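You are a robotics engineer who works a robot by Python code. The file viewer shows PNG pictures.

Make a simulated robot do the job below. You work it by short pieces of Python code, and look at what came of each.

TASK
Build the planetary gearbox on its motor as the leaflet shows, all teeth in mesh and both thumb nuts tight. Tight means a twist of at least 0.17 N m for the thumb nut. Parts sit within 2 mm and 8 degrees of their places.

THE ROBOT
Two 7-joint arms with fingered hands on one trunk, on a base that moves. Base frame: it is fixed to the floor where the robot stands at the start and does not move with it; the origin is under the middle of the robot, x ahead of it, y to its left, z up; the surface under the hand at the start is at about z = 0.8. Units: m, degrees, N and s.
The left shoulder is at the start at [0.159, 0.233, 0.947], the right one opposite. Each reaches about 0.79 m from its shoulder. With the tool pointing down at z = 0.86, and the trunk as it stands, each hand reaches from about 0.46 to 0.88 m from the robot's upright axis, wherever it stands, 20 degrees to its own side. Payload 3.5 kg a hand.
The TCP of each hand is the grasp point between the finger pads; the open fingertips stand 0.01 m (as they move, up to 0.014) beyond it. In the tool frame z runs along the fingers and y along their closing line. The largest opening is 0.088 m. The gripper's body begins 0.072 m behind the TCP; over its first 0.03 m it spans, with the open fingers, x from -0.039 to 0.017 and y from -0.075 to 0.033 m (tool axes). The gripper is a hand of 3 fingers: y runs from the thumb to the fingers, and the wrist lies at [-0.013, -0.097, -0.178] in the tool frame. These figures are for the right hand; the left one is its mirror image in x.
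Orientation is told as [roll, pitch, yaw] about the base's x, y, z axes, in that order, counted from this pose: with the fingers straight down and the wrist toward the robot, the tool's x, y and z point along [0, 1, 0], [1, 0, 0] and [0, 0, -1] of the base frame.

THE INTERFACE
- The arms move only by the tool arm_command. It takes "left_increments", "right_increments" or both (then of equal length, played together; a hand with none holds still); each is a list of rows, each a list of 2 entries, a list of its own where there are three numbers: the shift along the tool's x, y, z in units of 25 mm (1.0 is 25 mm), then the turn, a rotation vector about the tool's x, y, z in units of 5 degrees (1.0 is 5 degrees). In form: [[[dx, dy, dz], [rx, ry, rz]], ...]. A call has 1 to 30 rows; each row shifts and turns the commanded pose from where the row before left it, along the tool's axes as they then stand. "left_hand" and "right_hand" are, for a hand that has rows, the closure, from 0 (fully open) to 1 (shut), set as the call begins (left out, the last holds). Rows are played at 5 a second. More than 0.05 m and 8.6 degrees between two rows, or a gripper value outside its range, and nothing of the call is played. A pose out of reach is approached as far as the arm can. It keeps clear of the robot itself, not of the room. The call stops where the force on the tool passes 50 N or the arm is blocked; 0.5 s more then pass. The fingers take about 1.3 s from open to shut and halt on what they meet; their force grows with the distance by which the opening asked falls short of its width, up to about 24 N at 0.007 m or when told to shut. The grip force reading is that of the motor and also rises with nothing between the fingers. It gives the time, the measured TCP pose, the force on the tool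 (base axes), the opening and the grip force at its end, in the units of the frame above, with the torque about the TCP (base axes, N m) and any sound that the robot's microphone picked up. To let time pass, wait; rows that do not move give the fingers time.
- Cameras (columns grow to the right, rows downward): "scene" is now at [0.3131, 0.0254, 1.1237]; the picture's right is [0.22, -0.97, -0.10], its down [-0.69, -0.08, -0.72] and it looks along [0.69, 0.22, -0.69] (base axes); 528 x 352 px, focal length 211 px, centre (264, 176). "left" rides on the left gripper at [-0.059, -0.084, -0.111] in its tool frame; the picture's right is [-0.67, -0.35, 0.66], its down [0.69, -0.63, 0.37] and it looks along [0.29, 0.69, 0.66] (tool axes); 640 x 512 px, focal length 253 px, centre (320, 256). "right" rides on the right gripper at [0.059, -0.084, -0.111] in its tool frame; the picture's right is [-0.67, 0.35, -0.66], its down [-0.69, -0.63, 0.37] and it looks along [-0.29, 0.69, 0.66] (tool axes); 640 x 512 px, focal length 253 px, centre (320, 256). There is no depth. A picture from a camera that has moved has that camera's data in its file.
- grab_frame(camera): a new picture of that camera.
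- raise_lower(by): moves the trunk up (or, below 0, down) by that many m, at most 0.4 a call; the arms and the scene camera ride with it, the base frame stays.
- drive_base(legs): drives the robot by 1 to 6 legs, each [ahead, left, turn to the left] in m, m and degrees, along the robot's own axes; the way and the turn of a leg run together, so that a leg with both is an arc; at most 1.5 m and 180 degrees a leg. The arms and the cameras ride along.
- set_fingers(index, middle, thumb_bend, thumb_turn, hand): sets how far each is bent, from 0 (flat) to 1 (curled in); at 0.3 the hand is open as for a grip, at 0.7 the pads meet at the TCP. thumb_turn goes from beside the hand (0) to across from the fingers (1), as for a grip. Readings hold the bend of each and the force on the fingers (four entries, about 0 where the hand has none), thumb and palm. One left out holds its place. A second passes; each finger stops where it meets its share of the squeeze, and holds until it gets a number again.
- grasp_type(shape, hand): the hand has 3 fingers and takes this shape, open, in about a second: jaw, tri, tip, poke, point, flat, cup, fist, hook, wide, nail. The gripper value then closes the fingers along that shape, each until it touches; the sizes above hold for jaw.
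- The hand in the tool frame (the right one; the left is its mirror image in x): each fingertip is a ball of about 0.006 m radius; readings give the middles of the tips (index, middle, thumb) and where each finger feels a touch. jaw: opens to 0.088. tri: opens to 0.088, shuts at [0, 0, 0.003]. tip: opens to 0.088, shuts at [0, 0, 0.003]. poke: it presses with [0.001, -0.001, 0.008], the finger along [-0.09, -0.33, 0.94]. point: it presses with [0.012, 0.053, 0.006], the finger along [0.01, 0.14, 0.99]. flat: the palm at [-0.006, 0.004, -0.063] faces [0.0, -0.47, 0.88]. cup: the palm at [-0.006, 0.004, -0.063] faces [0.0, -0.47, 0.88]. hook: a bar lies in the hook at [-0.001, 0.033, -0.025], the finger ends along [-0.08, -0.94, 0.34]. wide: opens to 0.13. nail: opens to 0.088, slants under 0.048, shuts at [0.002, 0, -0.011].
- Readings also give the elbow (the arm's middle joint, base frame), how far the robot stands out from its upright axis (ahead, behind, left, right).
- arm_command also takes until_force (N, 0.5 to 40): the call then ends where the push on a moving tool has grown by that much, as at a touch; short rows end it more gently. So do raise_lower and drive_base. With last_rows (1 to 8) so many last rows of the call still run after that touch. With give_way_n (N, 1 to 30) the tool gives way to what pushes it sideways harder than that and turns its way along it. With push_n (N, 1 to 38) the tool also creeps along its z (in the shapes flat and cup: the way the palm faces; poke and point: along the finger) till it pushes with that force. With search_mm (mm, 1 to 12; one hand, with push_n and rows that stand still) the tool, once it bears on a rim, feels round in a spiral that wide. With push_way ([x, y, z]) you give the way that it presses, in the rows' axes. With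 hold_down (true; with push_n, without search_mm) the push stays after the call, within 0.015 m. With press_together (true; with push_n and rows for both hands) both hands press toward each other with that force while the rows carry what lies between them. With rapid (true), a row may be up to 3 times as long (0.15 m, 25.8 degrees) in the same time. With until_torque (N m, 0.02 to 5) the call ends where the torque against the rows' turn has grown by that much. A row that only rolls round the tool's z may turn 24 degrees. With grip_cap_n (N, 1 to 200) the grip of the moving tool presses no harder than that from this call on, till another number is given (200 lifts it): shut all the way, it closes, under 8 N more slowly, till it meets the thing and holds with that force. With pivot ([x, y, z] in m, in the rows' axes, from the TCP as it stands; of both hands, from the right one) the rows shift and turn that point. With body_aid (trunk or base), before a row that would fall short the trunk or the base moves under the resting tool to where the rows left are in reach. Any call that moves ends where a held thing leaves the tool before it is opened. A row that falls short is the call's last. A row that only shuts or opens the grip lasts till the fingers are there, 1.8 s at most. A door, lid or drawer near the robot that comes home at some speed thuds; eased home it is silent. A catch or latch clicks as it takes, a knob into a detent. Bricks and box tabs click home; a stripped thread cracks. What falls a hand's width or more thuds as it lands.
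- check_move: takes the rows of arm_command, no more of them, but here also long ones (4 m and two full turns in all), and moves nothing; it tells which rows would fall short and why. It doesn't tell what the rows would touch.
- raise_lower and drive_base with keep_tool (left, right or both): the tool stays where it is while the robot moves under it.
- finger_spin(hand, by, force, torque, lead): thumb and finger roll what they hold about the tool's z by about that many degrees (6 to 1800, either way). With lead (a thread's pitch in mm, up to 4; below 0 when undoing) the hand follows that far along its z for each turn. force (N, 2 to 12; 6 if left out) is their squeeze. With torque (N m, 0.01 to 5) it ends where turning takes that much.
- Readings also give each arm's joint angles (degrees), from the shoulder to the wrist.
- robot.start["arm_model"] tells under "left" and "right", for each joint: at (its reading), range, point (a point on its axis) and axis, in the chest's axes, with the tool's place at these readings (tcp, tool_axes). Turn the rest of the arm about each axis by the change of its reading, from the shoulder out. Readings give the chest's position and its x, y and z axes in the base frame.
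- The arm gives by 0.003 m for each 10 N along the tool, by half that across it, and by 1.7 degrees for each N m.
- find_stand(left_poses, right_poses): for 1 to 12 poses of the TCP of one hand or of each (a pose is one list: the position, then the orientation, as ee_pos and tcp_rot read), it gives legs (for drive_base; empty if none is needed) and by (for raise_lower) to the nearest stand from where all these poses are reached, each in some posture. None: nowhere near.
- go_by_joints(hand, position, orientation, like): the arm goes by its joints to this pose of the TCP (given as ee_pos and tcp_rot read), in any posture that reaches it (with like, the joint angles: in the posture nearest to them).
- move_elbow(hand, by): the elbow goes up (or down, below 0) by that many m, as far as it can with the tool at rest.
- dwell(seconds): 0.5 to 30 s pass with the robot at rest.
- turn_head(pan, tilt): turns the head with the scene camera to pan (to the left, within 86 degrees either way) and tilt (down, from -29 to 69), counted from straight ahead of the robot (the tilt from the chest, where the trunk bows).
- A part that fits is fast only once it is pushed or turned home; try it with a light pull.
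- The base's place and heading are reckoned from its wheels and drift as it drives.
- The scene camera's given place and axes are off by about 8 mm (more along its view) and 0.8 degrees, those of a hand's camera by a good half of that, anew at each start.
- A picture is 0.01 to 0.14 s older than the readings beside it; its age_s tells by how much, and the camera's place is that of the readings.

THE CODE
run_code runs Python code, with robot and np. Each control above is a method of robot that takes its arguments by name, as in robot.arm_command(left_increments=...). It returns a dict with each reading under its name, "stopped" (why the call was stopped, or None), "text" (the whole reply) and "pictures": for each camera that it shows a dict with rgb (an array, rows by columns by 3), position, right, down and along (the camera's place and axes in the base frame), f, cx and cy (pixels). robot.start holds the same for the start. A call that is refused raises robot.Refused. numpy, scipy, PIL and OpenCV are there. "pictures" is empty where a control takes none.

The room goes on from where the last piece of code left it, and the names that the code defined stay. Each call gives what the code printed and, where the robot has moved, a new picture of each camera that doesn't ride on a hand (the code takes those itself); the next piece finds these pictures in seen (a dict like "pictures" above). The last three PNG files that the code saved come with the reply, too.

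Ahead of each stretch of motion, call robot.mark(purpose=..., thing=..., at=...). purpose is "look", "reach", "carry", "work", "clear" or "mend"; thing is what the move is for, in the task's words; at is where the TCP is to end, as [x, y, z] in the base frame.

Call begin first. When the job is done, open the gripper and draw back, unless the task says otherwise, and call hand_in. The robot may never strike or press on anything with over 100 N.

Request:
begin()

```text
The code runs in /workdir/runs/start0.
time_s: 0.0
left_ee_pos: [0.4524, 0.3323, 1.0759]
left_tcp_rot: [0.0, 0.1, 0.0]
left_ft_force: [-0.2, 0.1, 0.3]
left_moment: [0.02, -0.01, -0.02]
left_width: 0.0874
left_finger_force: 0.0
left_shape: jaw
left_bend: [0.3, 0.3, 0.3, 0.97]
left_finger forces: [0.0, 0.0, 0.0, 0.0, 0.1, 0.0]
left_fingertips: [[-0.0044, 0.0494, 0.0023], [0.0095, 0.0497, 0.0035], [0.0002, -0.0502, 0.0]]
left_joint angles: [108.9, 101.9, -23.7, 111.0, 156.3, -139.8, 96.8]
left_elbow: [0.2387, 0.5055, 1.0482]
right_ee_pos: [0.5255, -0.1114, 1.1339]
right_tcp_rot: [0.0, 0.1, -0.1]
right_ft_force: [0.6, -0.1, -0.7]
right_moment: [-0.01, 0.0, -0.03]
right_width: 0.0875
right_finger_force: 0.0
right_shape: jaw
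right_bend: [0.3, 0.3, 0.3, 0.97]
right_finger forces: [0.1, 0.1, 0.1, 0.0, 0.0, 0.0]
right_fingertips: [[0.0046, 0.0489, 0.0025], [-0.0094, 0.0495, 0.0027], [0.0002, -0.0502, 0.0008]]
right_joint angles: [163.7, 64.3, -85.0, 90.2, -117.5, 120.2, -160.4]
right_elbow: [0.317, -0.3573, 1.1805]
trunk travel left (down, up): [-0.05, 0.405]
robot x, y, heading: [0.0018, 0.0039, -0.2]
stands out: [0.589, 0.247, 0.575, 0.419]
chest position: [0.0992, 0.0004, 0.9483]
chest axes: [[0.9081, -0.0004, -0.4188], [0.0, 1.0, -0.0008], [0.4188, 0.0008, 0.9081]]
head pan, tilt: [13.7, 19.9]
at 0 s; pictures: scene
```

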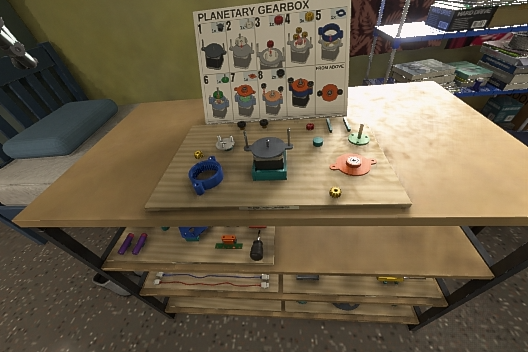

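```python
from PIL import Image
import json
print(robot.start.keys())
print(robot.start['arm_model'])
P={}
for c in ['scene','left','right']:
    r=robot.grab_frame(camera=c)
    p=r['pictures'][c]; P[c]=p
    print(c,{k:v for k,v in p.items() if k!='rgb'})
    Image.fromarray(p['rgb']).save(f'{c}0.png')
im=Image.fromarray(P['scene']['rgb']).crop((130,0,430,220)).resize((1500,1100),Image.LANCZOS); im.save('scene_z.png')
```

```text
dict_keys(['stopped', 'text', 'time_s', 'left_ee_pos', 'left_tcp_rot', 'left_ft_force', 'left_moment', 'left_width', 'left_finger_force', 'left_shape', 'left_bend', 'left_finger forces', 'left_fingertips', 'left_joint angles', 'left_elbow', 'right_ee_pos', 'right_tcp_rot', 'right_ft_force', 'right_moment', 'right_width', 'right_finger_force', 'right_shape', 'right_bend', 'right_finger forces', 'right_fingertips', 'right_joint angles', 'right_elbow', 'trunk travel left (down, up)', 'robot x, y, heading', 'stands out', 'chest position', 'chest axes', 'head pan, tilt', 'pictures', 'arm_model'])
{'left': {'at': [108.88, 101.89, -23.67, 111.0, 156.28, -139.75, 96.81], 'range': [[-66.0, 170.0], [-23.0, 147.0], [-147.0, 147.0], [2.0, 144.0], [-164.0, 164.0], [-164.0, 164.0], [-172.0, 172.0]], 'point': [[0.0353, 0.1722, 0.0], [0.054, 0.2318, 0.0253], [0.0617, 0.3169, 0.0546], [0.082, 0.506, 0.15], [0.089, 0.4689, 0.2382], [0.0971, 0.3433, 0.3863], [0.1456, 0.3433, 0.3605]], 'axis': [[0.0017, -0.9551, -0.2962], [-0.3277, -0.2804, 0.9022], [-0.0856, -0.9422, -0.3239], [0.9933, -0.0554, -0.1014], [-0.0418, 0.6461, -0.7621], [-0.8459, 0.1019, -0.5235], [-0.8825, -0.0009, 0.4703]], 'slides': [False, False, False, False, False, False, False], 'tcp': [0.2599, 0.3308, 0.2659], 'tool_axes': [[-0.001, 1.0, 0.0001], [0.9067, 0.0008, 0.4218], [0.4218, 0.0005, -0.9067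]]}, 'right': {'at': [163.73, 64.34, -84.96, 90.22, -117.49, 120.18, -160.43], 'range': [[-66.0, 170.0], [-23.0, 147.0], [-147.0, 147.0], [2.0, 144.0], [-164.0, 164.0], [-164.0, 164.0], [-172.0, 172.0]], 'point': [[0.0354, -0.1738, -0.0003], [0.0409, -0.2297, 0.037], [0.0577, -0.2756, 0.1129], [0.1005, -0.3578, 0.3044], [0.1166, -0.2934, 0.3737], [0.1394, -0.1256, 0.4691], [0.1879, -0.1255, 0.4433]], 'axis': [[-0.001, -0.9556, 0.2948], [0.9612, -0.0823, -0.2633], [0.1868, -0.5081, 0.8408], [-0.9753, 0.0066, 0.2208], [0.117, 0.8633, 0.491], [0.3045, 0.8168, -0.49], [0.8824, 0.0011, -0.4706]], 'slides': [False, False, False, False, False, False, False], 'tcp': [0.3022, -0.1126, 0.3487], 'tool_axes': [[-0.0005, 1.0, 0.0015], [0.9068, -0.0002, 0.4215], [0.4215, 0.0016, -0.9068]]}}
scene {'position': array([0.3131, 0.0254, 1.1237]), 'right': array([ 0.2152, -0.9716, -0.0984]), 'down': array([-0.6935, -0.0811, -0.7159]), 'along': array([ 0.6875,  0.2223, -0.6913]), 'f': 210.6, 'cx': 264.0, 'cy': 176.0, 'age_s': 0.039}
left {'position': array([0.368 , 0.2737, 1.1871]), 'right': array([-0.3489, -0.6712, -0.654 ]), 'down': array([-0.6301,  0.6846, -0.3665]), 'along': array([ 0.6938,  0.2843, -0.6617]), 'f': 253.4, 'cx': 320.0, 'cy': 256.0, 'age_s': 0.024}
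right {'position': array([ 0.4409, -0.0516,  1.2454]), 'right': array([ 0.3485, -0.6697,  0.6558]), 'down': array([-0.6303, -0.6853, -0.3648]), 'along': array([ 0.6938, -0.2862, -0.6609]), 'f': 253.4, 'cx': 320.0, 'cy': 256.0, 'age_s': 0.044}
at 0 s; pictures: left0.png, right0.png, scene_z.png
```

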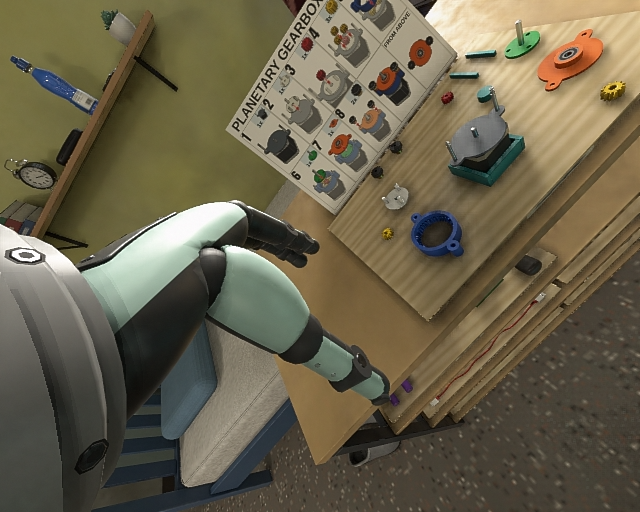

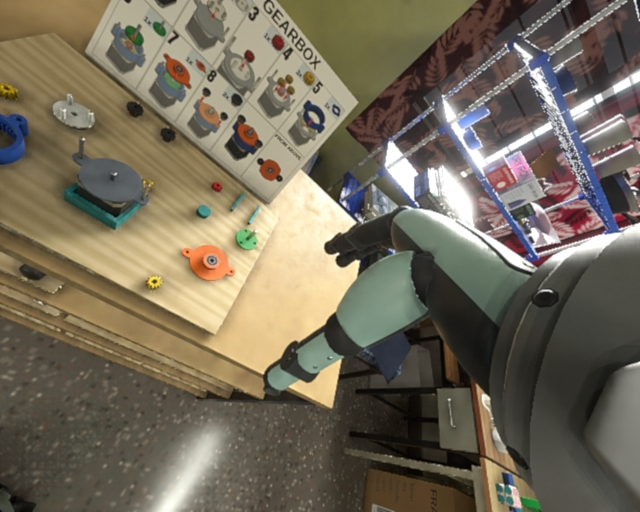

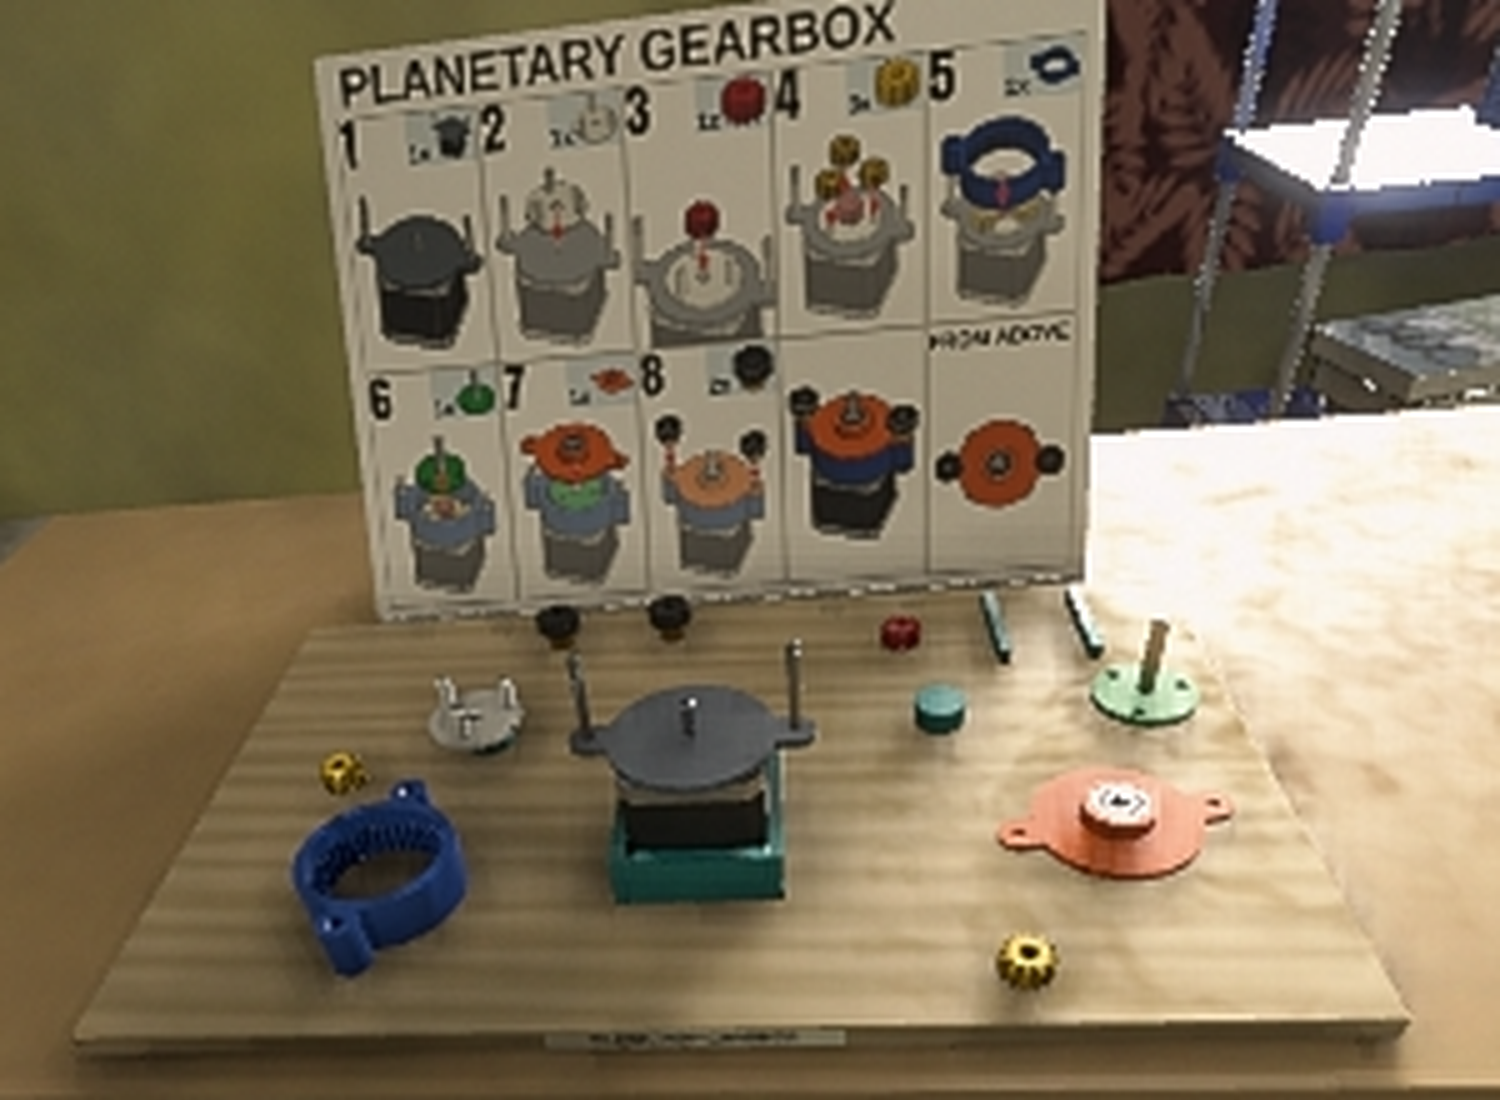

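```python
import cv2
def grab(c,n=4):
    fs=[robot.grab_frame(camera=c)['pictures'][c] for _ in range(n)]
    p=dict(fs[-1]); p['rgb']=np.mean([f['rgb'].astype(np.float32) for f in fs],0).round().astype(np.uint8)
    return p
def zoom(p,box,s,name,grid=None,pts=None,gam=1.0):
    x0,y0,x1,y1=box
    im=Image.fromarray(p['rgb']).crop(box).resize((int((x1-x0)*s),int((y1-y0)*s)),Image.BICUBIC)
    a=np.array(im)
    if gam!=1: a=(255*(a/255.)**gam).astype(np.uint8)
    a=np.ascontiguousarray(a)
    if grid:
        for x in range(int(np.ceil(x0/grid)*grid),x1,grid):
            X=int((x-x0)*s); cv2.line(a,(X,0),(X,10),(255,255,0),1); cv2.putText(a,str(x),(X+2,22),0,0.45,(255,255,0),1)
        for y in range(int(np.ceil(y0/grid)*grid),y1,grid):
            Y=int((y-y0)*s); cv2.line(a,(0,Y),(10,Y),(255,255,0),1); cv2.putText(a,str(y),(12,Y+5),0,0.45,(255,255,0),1)
    if pts is not None:
        for q in pts:
            cv2.circle(a,(int(round((q[0]-x0)*s)),int(round((q[1]-y0)*s))),2,(255,0,255),-1)
    Image.fromarray(a).save(name)
P0={c:grab(c,8) for c in ['scene','left','right']}
zoom(P0['left'],(220,0,480,230),5,'a.png',20)
zoom(P0['left'],(360,0,640,280),5,'b.png',20)
zoom(P0['right'],(0,80,290,310),5,'c.png',20)
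```

```text
at 0 s; pictures: a.png, b.png, c.png
```

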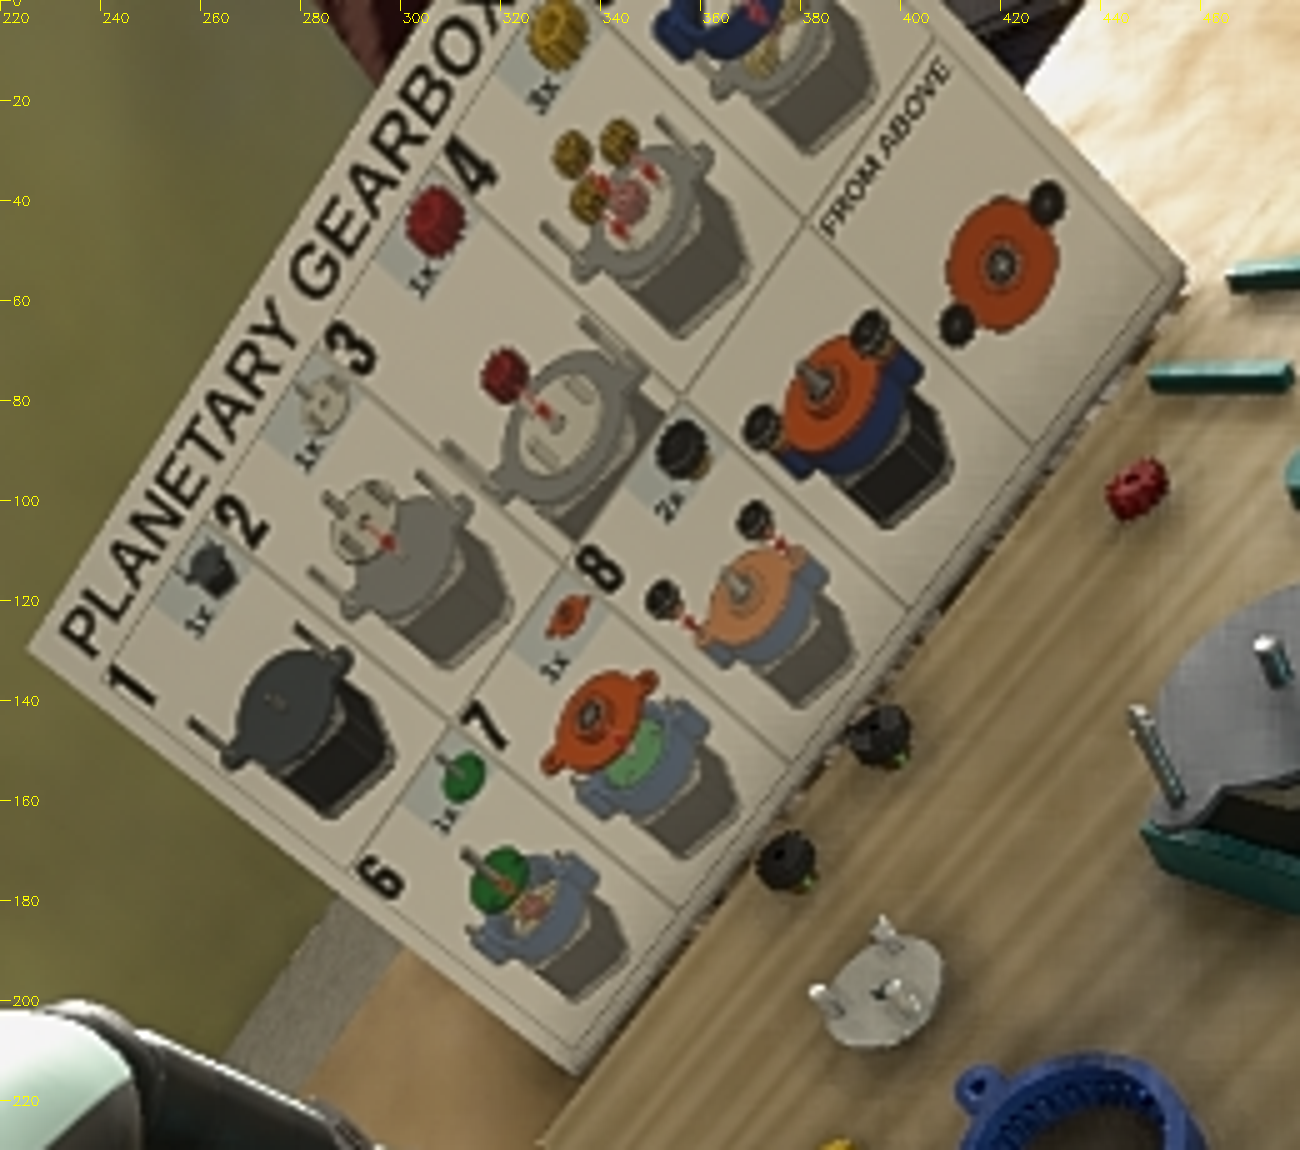

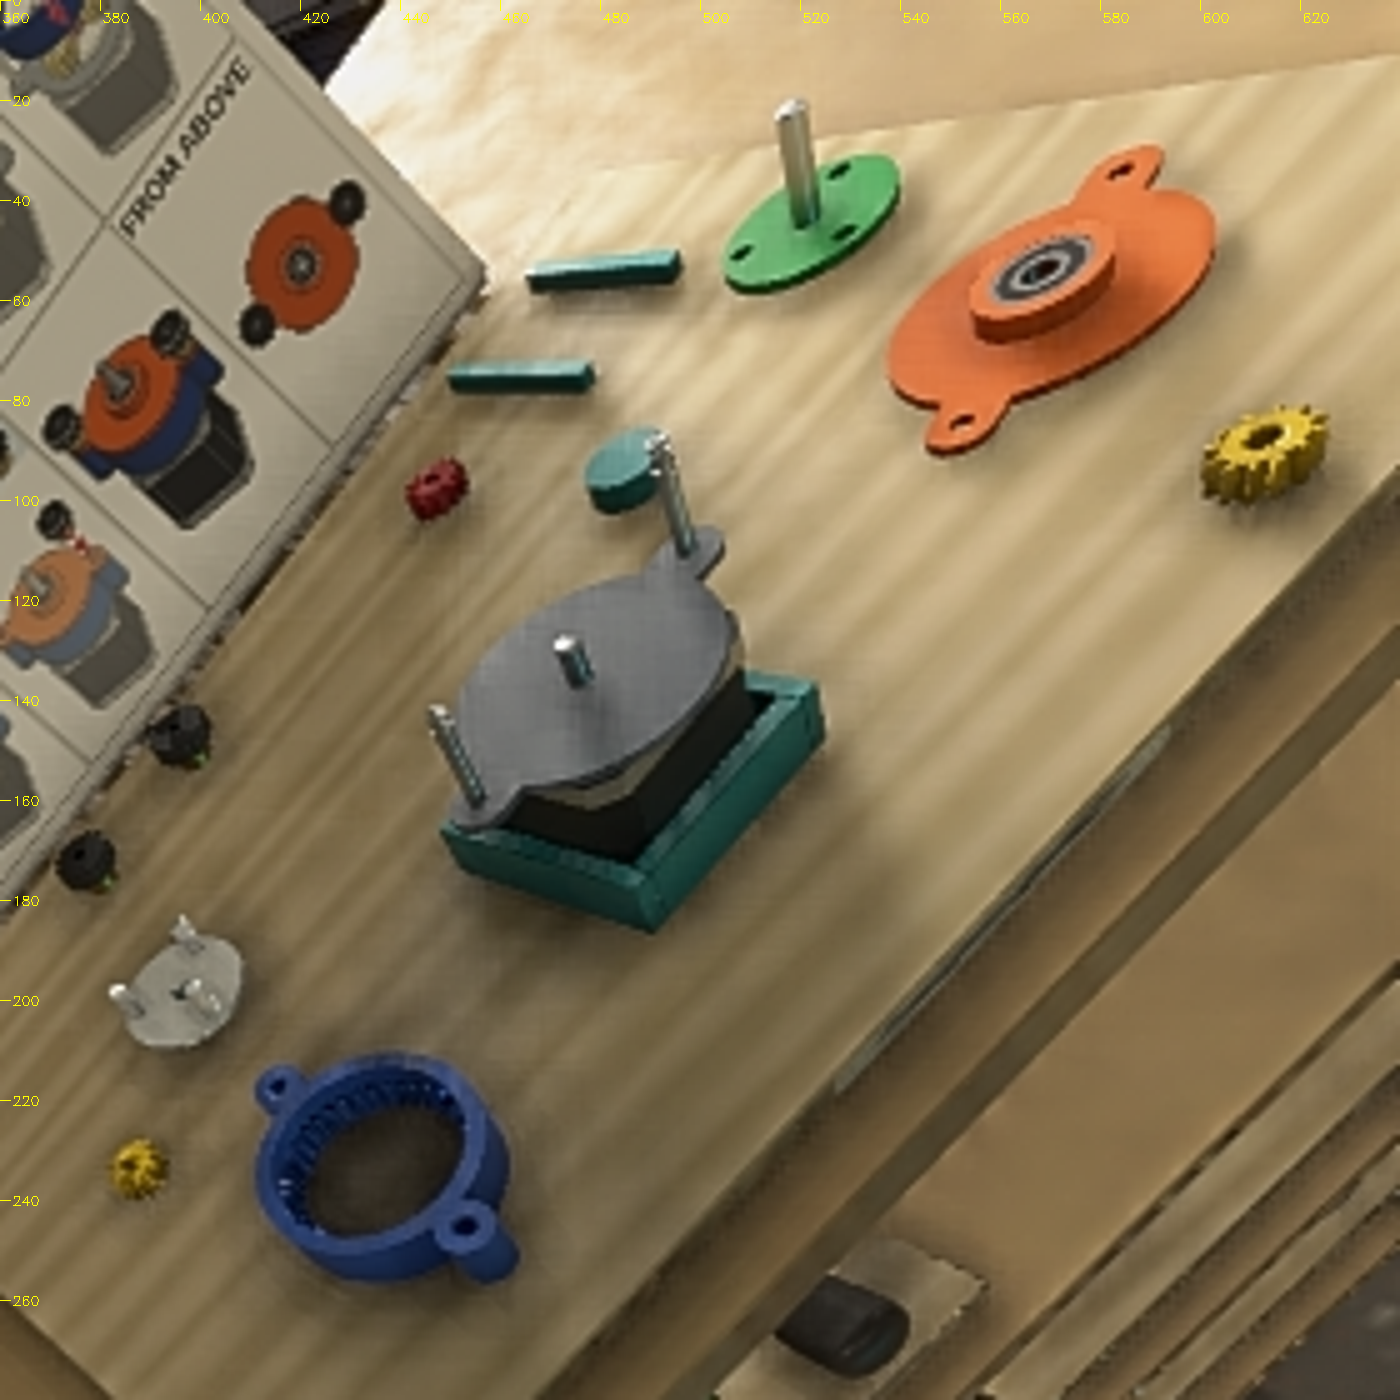

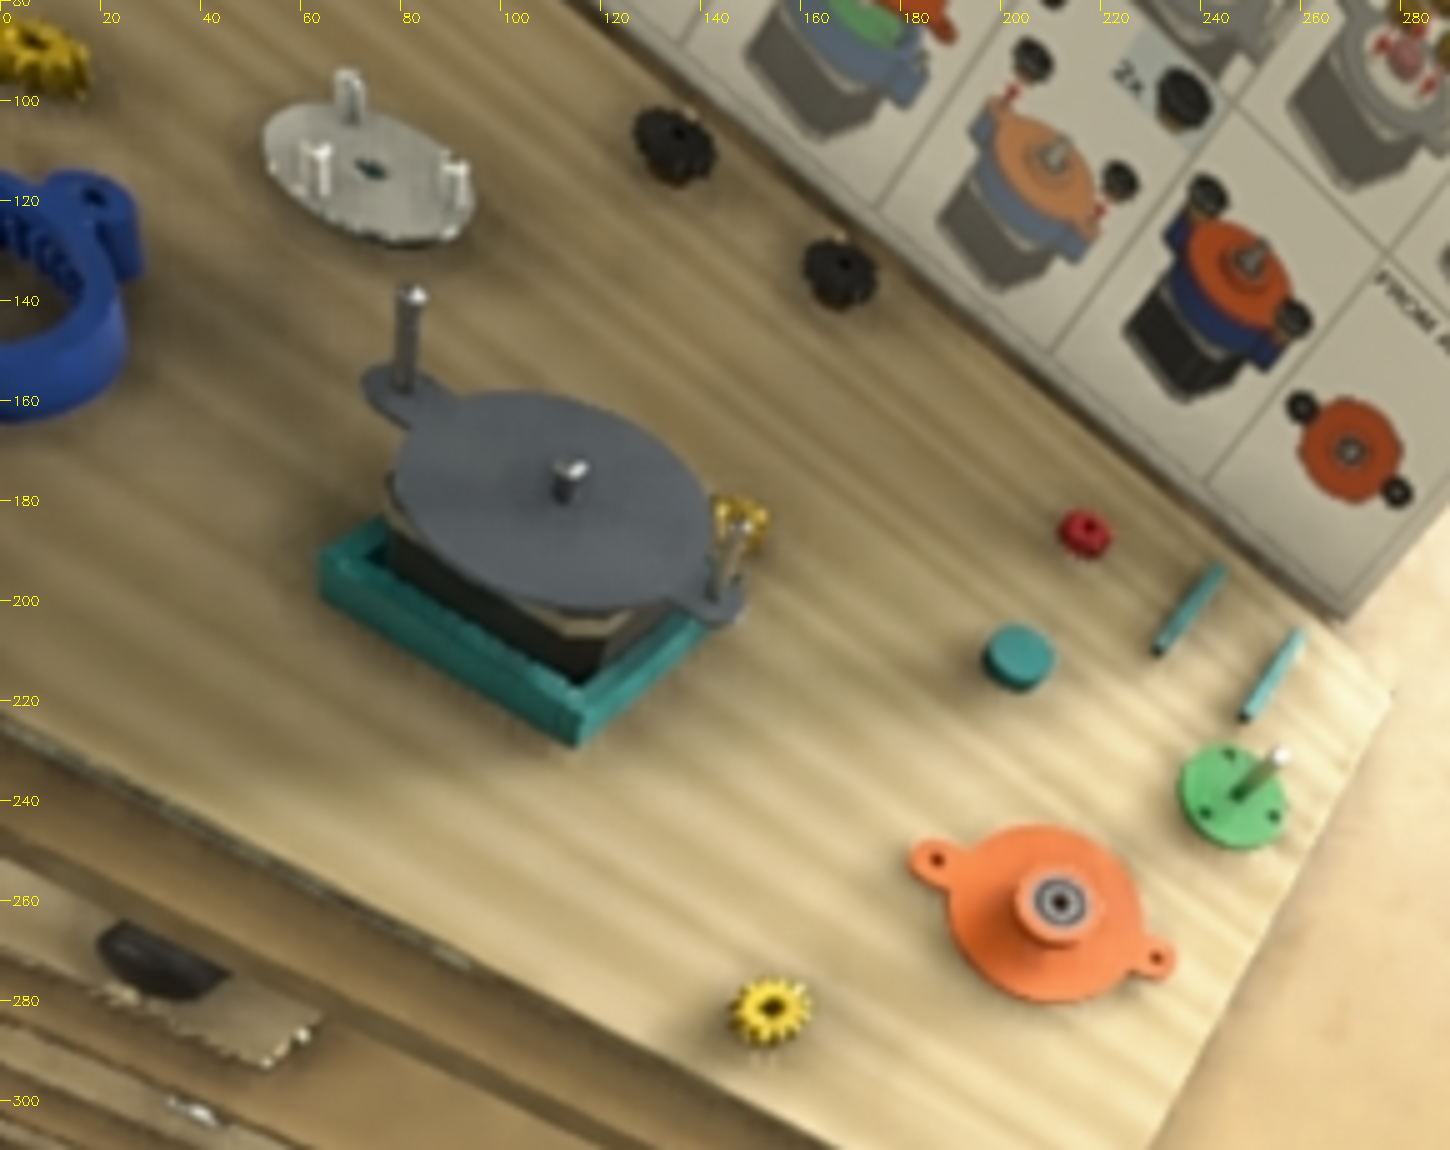

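```python
from scipy.spatial.transform import Rotation as Rot
from scipy.optimize import least_squares
np.set_printoptions(precision=4,suppress=True,linewidth=160)
def camR(p):
    M=np.array([p['right'],p['down'],p['along']]).T
    u,s,vt=np.linalg.svd(M); return u@vt
def proj(p,X):
    X=np.asarray(X,float); d=(X-p['position'])@camR(p)
    return np.stack([p['cx']+p['f']*d[...,0]/d[...,2],p['cy']+p['f']*d[...,1]/d[...,2]],-1)
def ray(p,uv):
    d=camR(p)@np.array([(uv[0]-p['cx'])/p['f'],(uv[1]-p['cy'])/p['f'],1]); return d/np.linalg.norm(d)
def onz(p,uv,z):
    d=ray(p,uv); return p['position']+d*(z-p['position'][2])/d[2]
def tri(obs):
    A=np.zeros((3,3));b=np.zeros(3)
    for p,uv in obs:
        d=ray(p,uv);M=np.eye(3)-np.outer(d,d);A+=M;b+=M@p['position']
    return np.linalg.solve(A,b)
L=lambda x,y:(360+x/5,y/5); Rr=lambda x,y:(x/5,80+y/5); S=lambda x,y:(130+x/5,y/5)
O0={'shaft_top':(L(566,645),Rr(570,468),S(689,703)),
'shaft_base':(L(580,680),Rr(565,495),S(689,731)),
'studL_top':(L(437,712),Rr(412,295),S(575,657)),
'studL_base':(L(477,800),Rr(405,385),S(586,738)),
'studR_top':(L(657,440),Rr(738,528),S(795,645)),
'studR_base':(L(686,550),Rr(720,598),S(795,727)),
'green_top':(L(791,108),Rr(1281,756),S(1160,625)),
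'green_base':(L(806,222),Rr(1238,795),S(1147,688)),
'cover':(L(1043,268),Rr(1060,902),S(1119,802)),
'coverR':(L(1120,168),Rr(1156,958),S(1215,804)),
'coverL':(L(962,421),Rr(937,859),S(1017,833)),
'planetR':(L(1266,435),Rr(772,1006),S(1029,952)),
'sun':(L(432,480),Rr(1088,527),S(901,627)),
'nutR':(L(175,730),Rr(843,264),S(669,607)),
'nutL':(L(80,858),Rr(678,135),S(558,618)),
'carrier':(L(180,992),Rr(371,168),S(478,715)),
'planetL':(L(130,1165),Rr(32,40),S(341,768)),
'ringF':(L(277,1085),Rr(95,196),S(406,791)),
'ringN':(L(465,1225),None,S(334,922)),
'puck':(L(625,460),Rr(1020,655),S(940,700)),
'gh1':(L(740,252),Rr(1229,754),S(1113,674)),
'gh2':(L(838,171),Rr(1274,816),S(1183,686)),
'gh3':(L(845,233),Rr(1205,812),S(1140,712)),
'cp1':(L(118,992),Rr(348,76),S(441,683)),
'cp2':(L(182,921),Rr(455,165),S(507,683)),
'cp3':(L(196,988),Rr(318,150),S(465,716)),
}
cams=['left','right','scene']
def adj(p,x):
    q=dict(p);R=camR(p);R2=R@Rot.from_rotvec(x[3:]).as_matrix()
    q['position']=p['position']+R@x[:3];q['right'],q['down'],q['along']=R2.T;return q
names=list(O0)
X0=np.array([tri([(P0[c],uv) for c,uv in zip(cams,O0[n]) if uv]) for n in names])
def res(v):
    r=[];X=v[18:].reshape(-1,3)
    for i,c in enumerate(cams):
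        x=v[6*i:6*i+6];q=adj(P0[c],x);k=1 if c=='scene' else .55
        r+=list(x[:3]/(0.005*k))+list(x[3:]/np.radians(.5*k))
        for j,n in enumerate(names):
            if O0[n][i]: r+=list((proj(q,X[j])-O0[n][i])/0.5)
    return np.array(r)
s=least_squares(res,np.r_[np.zeros(18),X0.ravel()],loss='soft_l1')
print(s.x[:18].reshape(3,6),s.cost)
W0=dict(zip(names,s.x[18:].reshape(-1,3)))
for n,x in zip(names,X0): print(n,W0[n],x)
C0={c:s.x[6*i:6*i+6] for i,c in enumerate(cams)}
print(onz(adj(P0['right'],C0['right']),Rr(738,515),W0['planetR'][2]))
```

```text
[[ 0.0004 -0.0002  0.0003  0.0006 -0.0026  0.0011]
 [ 0.0003 -0.0012 -0.004  -0.0045 -0.0013 -0.0026]
 [ 0.0058  0.0037  0.0098  0.0049 -0.0035  0.0009]] 18.863011423076227
shaft_top [0.6464 0.1122 0.883 ] [0.6466 0.1127 0.8851]
shaft_base [0.6463 0.1124 0.8695] [0.6464 0.1131 0.8717]
studL_top [0.6402 0.1518 0.9066] [0.6401 0.1525 0.9088]
studL_base [0.6402 0.1527 0.8696] [0.6401 0.1537 0.8715]
studR_top [0.6523 0.0713 0.9069] [0.6525 0.0717 0.9091]
studR_base [0.6541 0.0707 0.8684] [0.6541 0.0716 0.8707]
green_top [ 0.7709 -0.0762  0.8518] [ 0.7711 -0.0762  0.8534]
green_base [ 0.7727 -0.0771  0.8126] [ 0.7718 -0.0768  0.8162]
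cover [ 0.676  -0.0567  0.8235] [ 0.6767 -0.0568  0.8251]
coverR [ 0.6903 -0.0959  0.8141] [ 0.6905 -0.0962  0.8161]
coverL [ 0.6633 -0.0182  0.8143] [ 0.6641 -0.0181  0.8155]
planetR [ 0.589  -0.0198  0.8229] [ 0.5902 -0.0201  0.8232]
sun [0.8146 0.0395 0.8193] [0.8144 0.0398 0.8215]
nutR [0.8183 0.164  0.8253] [0.8178 0.1645 0.8275]
nutL [0.8082 0.2252 0.8236] [0.8077 0.2258 0.8255]
carrier [0.7132 0.2396 0.8229] [0.7133 0.24   0.8249]
planetL [0.6741 0.2961 0.818 ] [0.6735 0.2969 0.8199]
ringF [0.6447 0.2433 0.8311] [0.6437 0.2445 0.8337]
ringN [0.5607 0.2392 0.8344] [0.5537 0.2401 0.8445]
puck [0.7458 0.017  0.8202] [0.7454 0.0172 0.8229]
gh1 [ 0.7835 -0.0629  0.8146] [ 0.7831 -0.0627  0.8172]
gh2 [ 0.7767 -0.0936  0.8138] [ 0.7763 -0.0935  0.8165]
gh3 [ 0.7535 -0.0723  0.8141] [ 0.7534 -0.0723  0.8165]
cp1 [0.7208 0.2557 0.8385] [0.72   0.2566 0.8404]
cp2 [0.7222 0.2227 0.8395] [0.7223 0.2235 0.8406]
cp3 [0.6953 0.2369 0.8377] [0.696  0.2375 0.8384]
[0.7073 0.1042 0.8229]
at 0 s; pictures: none, as the robot has not moved
```

```python
A0={c:adj(P0[c],C0[c]) for c in cams}
A=lambda x,y:(220+x/5,y/5)
print('leaf BL',tri([(A0['left'],A(575,1073)),(A0['scene'],S(380,620)),(A0['right'],(85.5,54))]))
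print('leaf BR',tri([(A0['left'],A(1185,272)),(A0['scene'],S(1085,578)),(A0['right'],Rr(1345,618))]))
print('leaf TL',tri([(A0['left'],A(27,650)),(A0['scene'],S(315,60))]))
for uv in [(75,1035),(1410,1020),(310,632),(1190,620)]: print('board',onz(A0['scene'],S(*uv),0.812))
for uv in [(12,221),(527,219),(264,220)]: print('table',onz(A0['scene'],uv,0.80))
R0=np.array([[0,1,0],[1,0,0],[0,0,-1.]]).T
def Rof(rpy): return Rot.from_euler('xyz',rpy,degrees=True).as_matrix()@R0
def rpyof(R): return Rot.from_matrix(R@R0.T).as_euler('xyz',degrees=True)
Lp=[[0.713,0.24,0.825,0,0,-20],[0.646,0.112,0.875,0,0,-20],[0.646,0.112,0.875,0,0,-80],[0.646,0.112,0.96,0,0,0],[0.815,0.04,0.817,0,0,-70],[0.818,0.164,0.82,0,0,-80],[0.603,0.241,0.825,0,0,-80],[0.674,0.296,0.817,0,0,0],[0.707,0.104,0.817,0,0,-80]]
Rp=[[0.589,-0.02,0.817,0,0,30],[0.772,-0.077,0.84,0,0,30],[0.676,-0.057,0.82,0,0,10],[0.646,0.112,0.9,0,0,30],[0.646,0.112,0.9,0,0,80],[0.815,0.04,0.817,0,0,80]]
print(robot.find_stand(left_poses=Lp)['text'])
print(robot.find_stand(left_poses=Lp,right_poses=Rp)['text'])
print(robot.find_stand(left_poses=[[0.772,-0.077,0.84,0,0,-30],[0.676,-0.057,0.82,0,0,-30],[0.589,-0.02,0.817,0,0,-30]]+Lp)['text'])
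zoom(P0['right'],(90,0,360,210),5,'a.png',20)
```

```text
leaf BL [0.8385 0.3539 0.7994]
leaf BR [ 0.9053 -0.0582  0.8005]
leaf TL [0.9911 0.3799 1.0593]
board [0.5095 0.3345 0.812 ]
board [ 0.5837 -0.1432  0.812 ]
board [0.8045 0.3816 0.812 ]
board [ 0.84   -0.1044  0.812 ]
table [0.4419 0.6193 0.8   ]
table [ 0.5863 -0.3057  0.8   ]
table [0.523  0.1001 0.8   ]
legs: [[0.225, 0.0, 0.0]]
by: 0.0
legs: [[0.225, -0.075, 0.0]]
by: 0.0
legs: [[0.225, 0.0, 0.0]]
by: 0.0
at 0 s; pictures: scene, a.png
```

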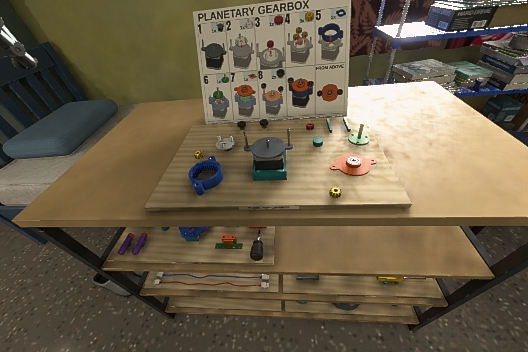

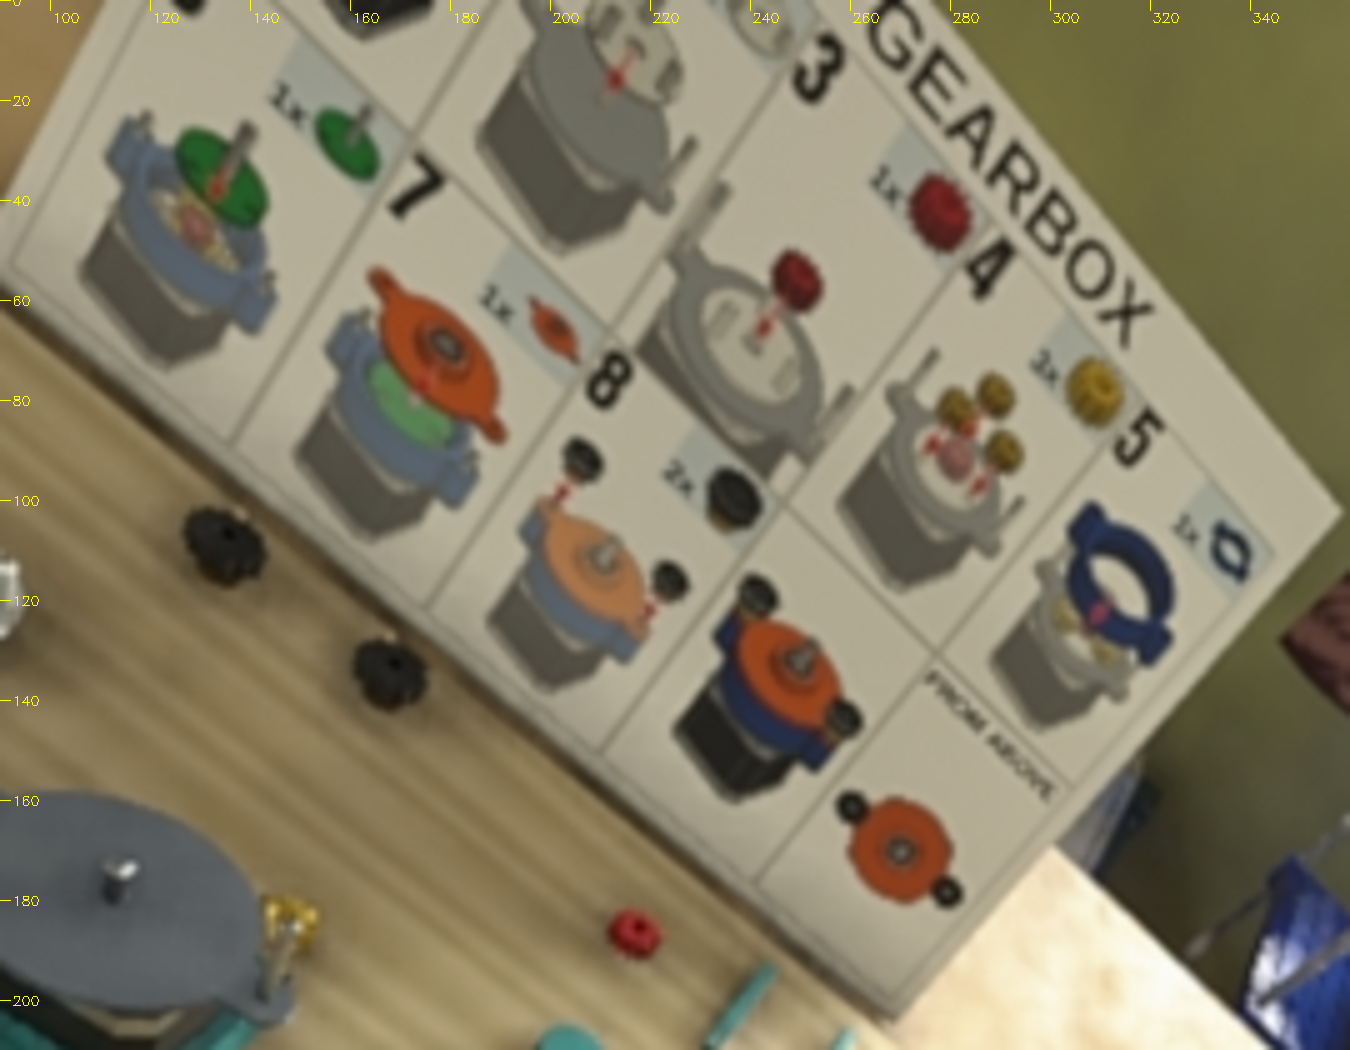

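```python
AM=robot.start['arm_model']
def fk(h,q):
    m=AM[h];R=np.eye(3);t=np.zeros(3);pts=[];axs=[]
    for i in range(7):
        a=np.array(m['axis'][i]);a=a/np.linalg.norm(a);p=np.array(m['point'][i])
        pts.append(R@p+t);axs.append(R@a)
        Ri=Rot.from_rotvec(a*np.radians(q[i]-m['at'][i])).as_matrix()
        t=R@(p-Ri@p)+t;R=R@Ri
    return R@np.array(m['tcp'])+t,R@np.array(m['tool_axes']).T,np.array(pts),np.array(axs)
st=robot.start
CH=(np.array(st['chest position']),np.array(st['chest axes']).T)
p,R,_,_=fk('left',st['left_joint angles']);print(CH[0]+CH[1]@p,rpyof(CH[1]@R))
def ik(h,pos,R,q0,ch,it=60):
    pc=ch[1].T@(np.array(pos)-ch[0]);Rc=ch[1].T@R
    q=np.array(q0,float);rg=np.array(AM[h]['range']);mid=rg.mean(1);hw=(rg[:,1]-rg[:,0])/2
    for k in range(it):
        p,Rq,pts,axs=fk(h,q)
        e=np.r_[pc-p,0.2*Rot.from_matrix(Rc@Rq.T).as_rotvec()]
        J=np.vstack([np.cross(axs,p-pts).T,0.2*axs.T])
        Ji=J.T@np.linalg.inv(J@J.T+1e-4*np.eye(6))
        u=(q-mid)/hw
        dq=Ji@e+(np.eye(7)-Ji@J)@(-0.15*u**5)*(k<it-10)
        dq=np.degrees(dq);dq*=min(1,15/max(1e-9,abs(dq).max()))
        q=np.clip(q+dq,rg[:,0]+2,rg[:,1]-2)
    return q,np.linalg.norm(e)
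def chest_at(x,y,th):
    Rz=Rot.from_euler('z',th,degrees=True).as_matrix();return (Rz@CH[0]+[x,y,0],Rz@CH[1])
def yawrange(h,pos,ch):
    out=[]
    q0,e=ik(h,pos,Rof([0,0,-20 if h=='left' else 20]),st[h+'_joint angles'],ch)
    y0=-20 if h=='left' else 20
    if e>2e-3: out.append('x0')
    for sg in(-1,1):
        q=q0;y=y0
        while abs(y)<180:
            q,e=ik(h,pos,Rof([0,0,y+sg*10]),q,ch,25)
            if e>2e-3:break
            y+=sg*10
        out.append(y)
    return out,q0.round()
pts={'motor':[0.646,0.112,0.88],'motorhi':[0.646,0.112,0.96],'sun':[0.815,0.04,0.817],'nutR':[0.818,0.164,0.82],'nutL':[.808,.225,.82],'carrier':[.713,.24,.823],'ring':[.603,.241,.825],'pL':[.674,.296,.817],'pM':[.707,.104,.817],'pR':[.589,-.02,.817],'green':[.772,-.077,.84],'cover':[.676,-.057,.82]}
for b in [(0.15,0.03,9)]:
    ch=chest_at(*b);print(b)
    for n,x in pts.items(): print(n,yawrange('left',x,ch),yawrange('right',x,ch))
```

```text
[0.4465 0.3315 1.0806] [ 0.0333 -0.1755  0.0434]
(0.15, 0.03, 9)
motor ([-120, 70], array([ 117.,   54.,  -62.,  123.,  104., -100.,   99.])) ([-180, 70], array([ 142.,   52.,  -90.,  121., -127.,   89., -113.]))
motorhi ([-110, 60], array([ 127.,   55.,  -60.,  115.,  117., -104.,   95.])) ([-120, 60], array([ 147.,   54.,  -83.,  114., -120.,   97., -126.]))
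sun ([-90, 60], array([104.,  22., -49.,  75.,  79., -97.,  67.])) ([-110, 40], array([ 130.,   59., -100.,  100., -123.,   65., -131.]))
nutR ([-100, 90], array([ 95.,  38., -42.,  85.,  85., -98.,  59.])) ([-60, 50], array([ 134.,   37., -101.,   79., -117.,   66., -130.]))
nutL ([-110, 90], array([ 91.,  46., -39.,  90.,  89., -97.,  54.])) ([-30, 50], array([ 135.,   25., -101.,   68., -114.,   67., -131.]))
carrier ([-120, 100], array([ 88.,  63., -43., 115.,  95., -95.,  68.])) ([-60, 60], array([ 140.,   26.,  -99.,   86., -122.,   75., -115.]))
ring ([-120, 40], array([ 86.,  77., -41., 140., 100., -94.,  84.])) ([-100, 80], array([ 145.,   23.,  -95.,  103., -127.,   85., -100.]))
pL ([-110, 60], array([ 76.,  75., -33., 123.,  99., -90.,  62.])) ([-40, 70], array([ 142.,   15.,  -99.,   78., -120.,   77., -113.]))
pM ([-130, 80], array([ 102.,   45.,  -58.,  111.,   90., -100.,   89.])) ([-180, 60], array([ 136.,   51.,  -98.,  115., -132.,   77., -112.]))
pR ([-160, 50], array([ 125.,   28.,  -75.,  119.,   95., -103.,  124.])) (['x0', 20, 20], array([ 130.,   77.,  -88.,  142., -140.,   92., -108.]))
green ([-90, 40], array([115.,   8., -56.,  65.,  81., -98.,  78.])) ([-180, 40], array([ 124.,   84.,  -91.,  118., -124.,   70., -142.]))
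cover ([-150, 60], array([ 116.,   19.,  -67.,   96.,   89., -103.,  104.])) ([-180, 50], array([ 121.,   86.,  -86.,  139., -136.,   80., -126.]))
at 0 s; pictures: none, as the robot has not moved
```

```python
for b in [(0.11,0.03,9),(0.10,0.05,6)]:
    ch=chest_at(*b);print(b)
    for n,x in pts.items(): print(n,yawrange('left',x,ch)[0],yawrange('right',x,ch)[0])
```

```text
(0.11, 0.03, 9)
motor [-120, 70] [-180, 60]
motorhi [-110, 70] [-100, 50]
sun [-70, 40] [-90, 40]
nutR [-80, 70] [-40, 40]
nutL [-80, 90] [-20, 40]
carrier [-120, 90] [-50, 60]
ring [-120, 50] [-80, 70]
pL [-110, 100] [-30, 60]
pM [-130, 80] [-130, 60]
pR [-150, 60] ['x0', 20, 20]
green [-70, 20] [-150, 30]
cover [-130, 60] [-180, 50]
(0.1, 0.05, 6)
motor [-120, 70] [-180, 60]
motorhi [-110, 70] [-100, 50]
sun [-70, 40] [-80, 30]
nutR [-80, 70] [-30, 30]
nutL [-90, 90] [-10, 30]
carrier [-120, 90] [-40, 50]
ring [-120, 50] [-80, 70]
pL [-110, 90] [-30, 60]
pM [-140, 80] [-110, 50]
pR [-150, 60] [-180, 60]
green [-70, 10] [-140, 30]
cover [-130, 60] [-180, 40]
at 0 s; pictures: none, as the robot has not moved
```

```python
robot.mark(purpose='reach',thing='planetary gearbox parts on the bench',at=[0.52,0.43,1.076])
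last=robot.drive_base(legs=[[0.115,0.04,7]]);print(last['text'])
P1={c:grab(c,8) for c in cams}
for c in cams: Image.fromarray(P1[c]['rgb']).save(c+'1.png')
```

```text
time_s: 1.9
left_ee_pos: [0.5194, 0.4303, 1.0765]
left_tcp_rot: [-0.1, 0.1, 6.7]
left_ft_force: [-0.3, -0.7, -0.4]
left_moment: [-0.01, -0.02, -0.02]
left_width: 0.0874
left_finger_force: 0.2
left_shape: jaw
left_bend: [0.3, 0.3, 0.3, 0.97]
left_finger forces: [0.0, 0.1, 0.1, 0.1, 0.1, 0.0]
left_fingertips: [[-0.0044, 0.0494, 0.0023], [0.0095, 0.0497, 0.0035], [0.0002, -0.0502, 0.0]]
left_joint angles: [108.8, 102.0, -23.6, 111.0, 156.3, -139.6, 96.7]
left_elbow: [0.2861, 0.5782, 1.0485]
right_ee_pos: [0.645, -0.0016, 1.1349]
right_tcp_rot: [0.0, 0.1, 6.8]
right_ft_force: [0.7, 0.2, 1.4]
right_moment: [0.02, 0.01, -0.01]
right_width: 0.0876
right_finger_force: 0.1
right_shape: jaw
right_bend: [0.3, 0.3, 0.3, 0.97]
right_finger forces: [0.0, 0.1, 0.0, 0.1, 0.1, 0.1]
right_fingertips: [[0.0046, 0.0489, 0.0025], [-0.0094, 0.0495, 0.0027], [0.0002, -0.0502, 0.0008]]
right_joint angles: [163.9, 64.3, -85.0, 90.1, -117.5, 120.3, -160.6]
right_elbow: [0.4689, -0.2706, 1.1848]
trunk travel left (down, up): [-0.05, 0.404]
robot x, y, heading: [0.1106, 0.0457, 6.8]
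stands out: [0.588, 0.255, 0.575, 0.419]
chest position: [0.2089, 0.0601, 0.9468]
chest axes: [[0.902, 0.1071, -0.4182], [-0.1182, 0.993, -0.0007], [0.4152, 0.0501, 0.9083]]
head pan, tilt: [13.7, 19.9]
at 2 s; pictures: scene, left1.png, right1.png, scene1.png
```

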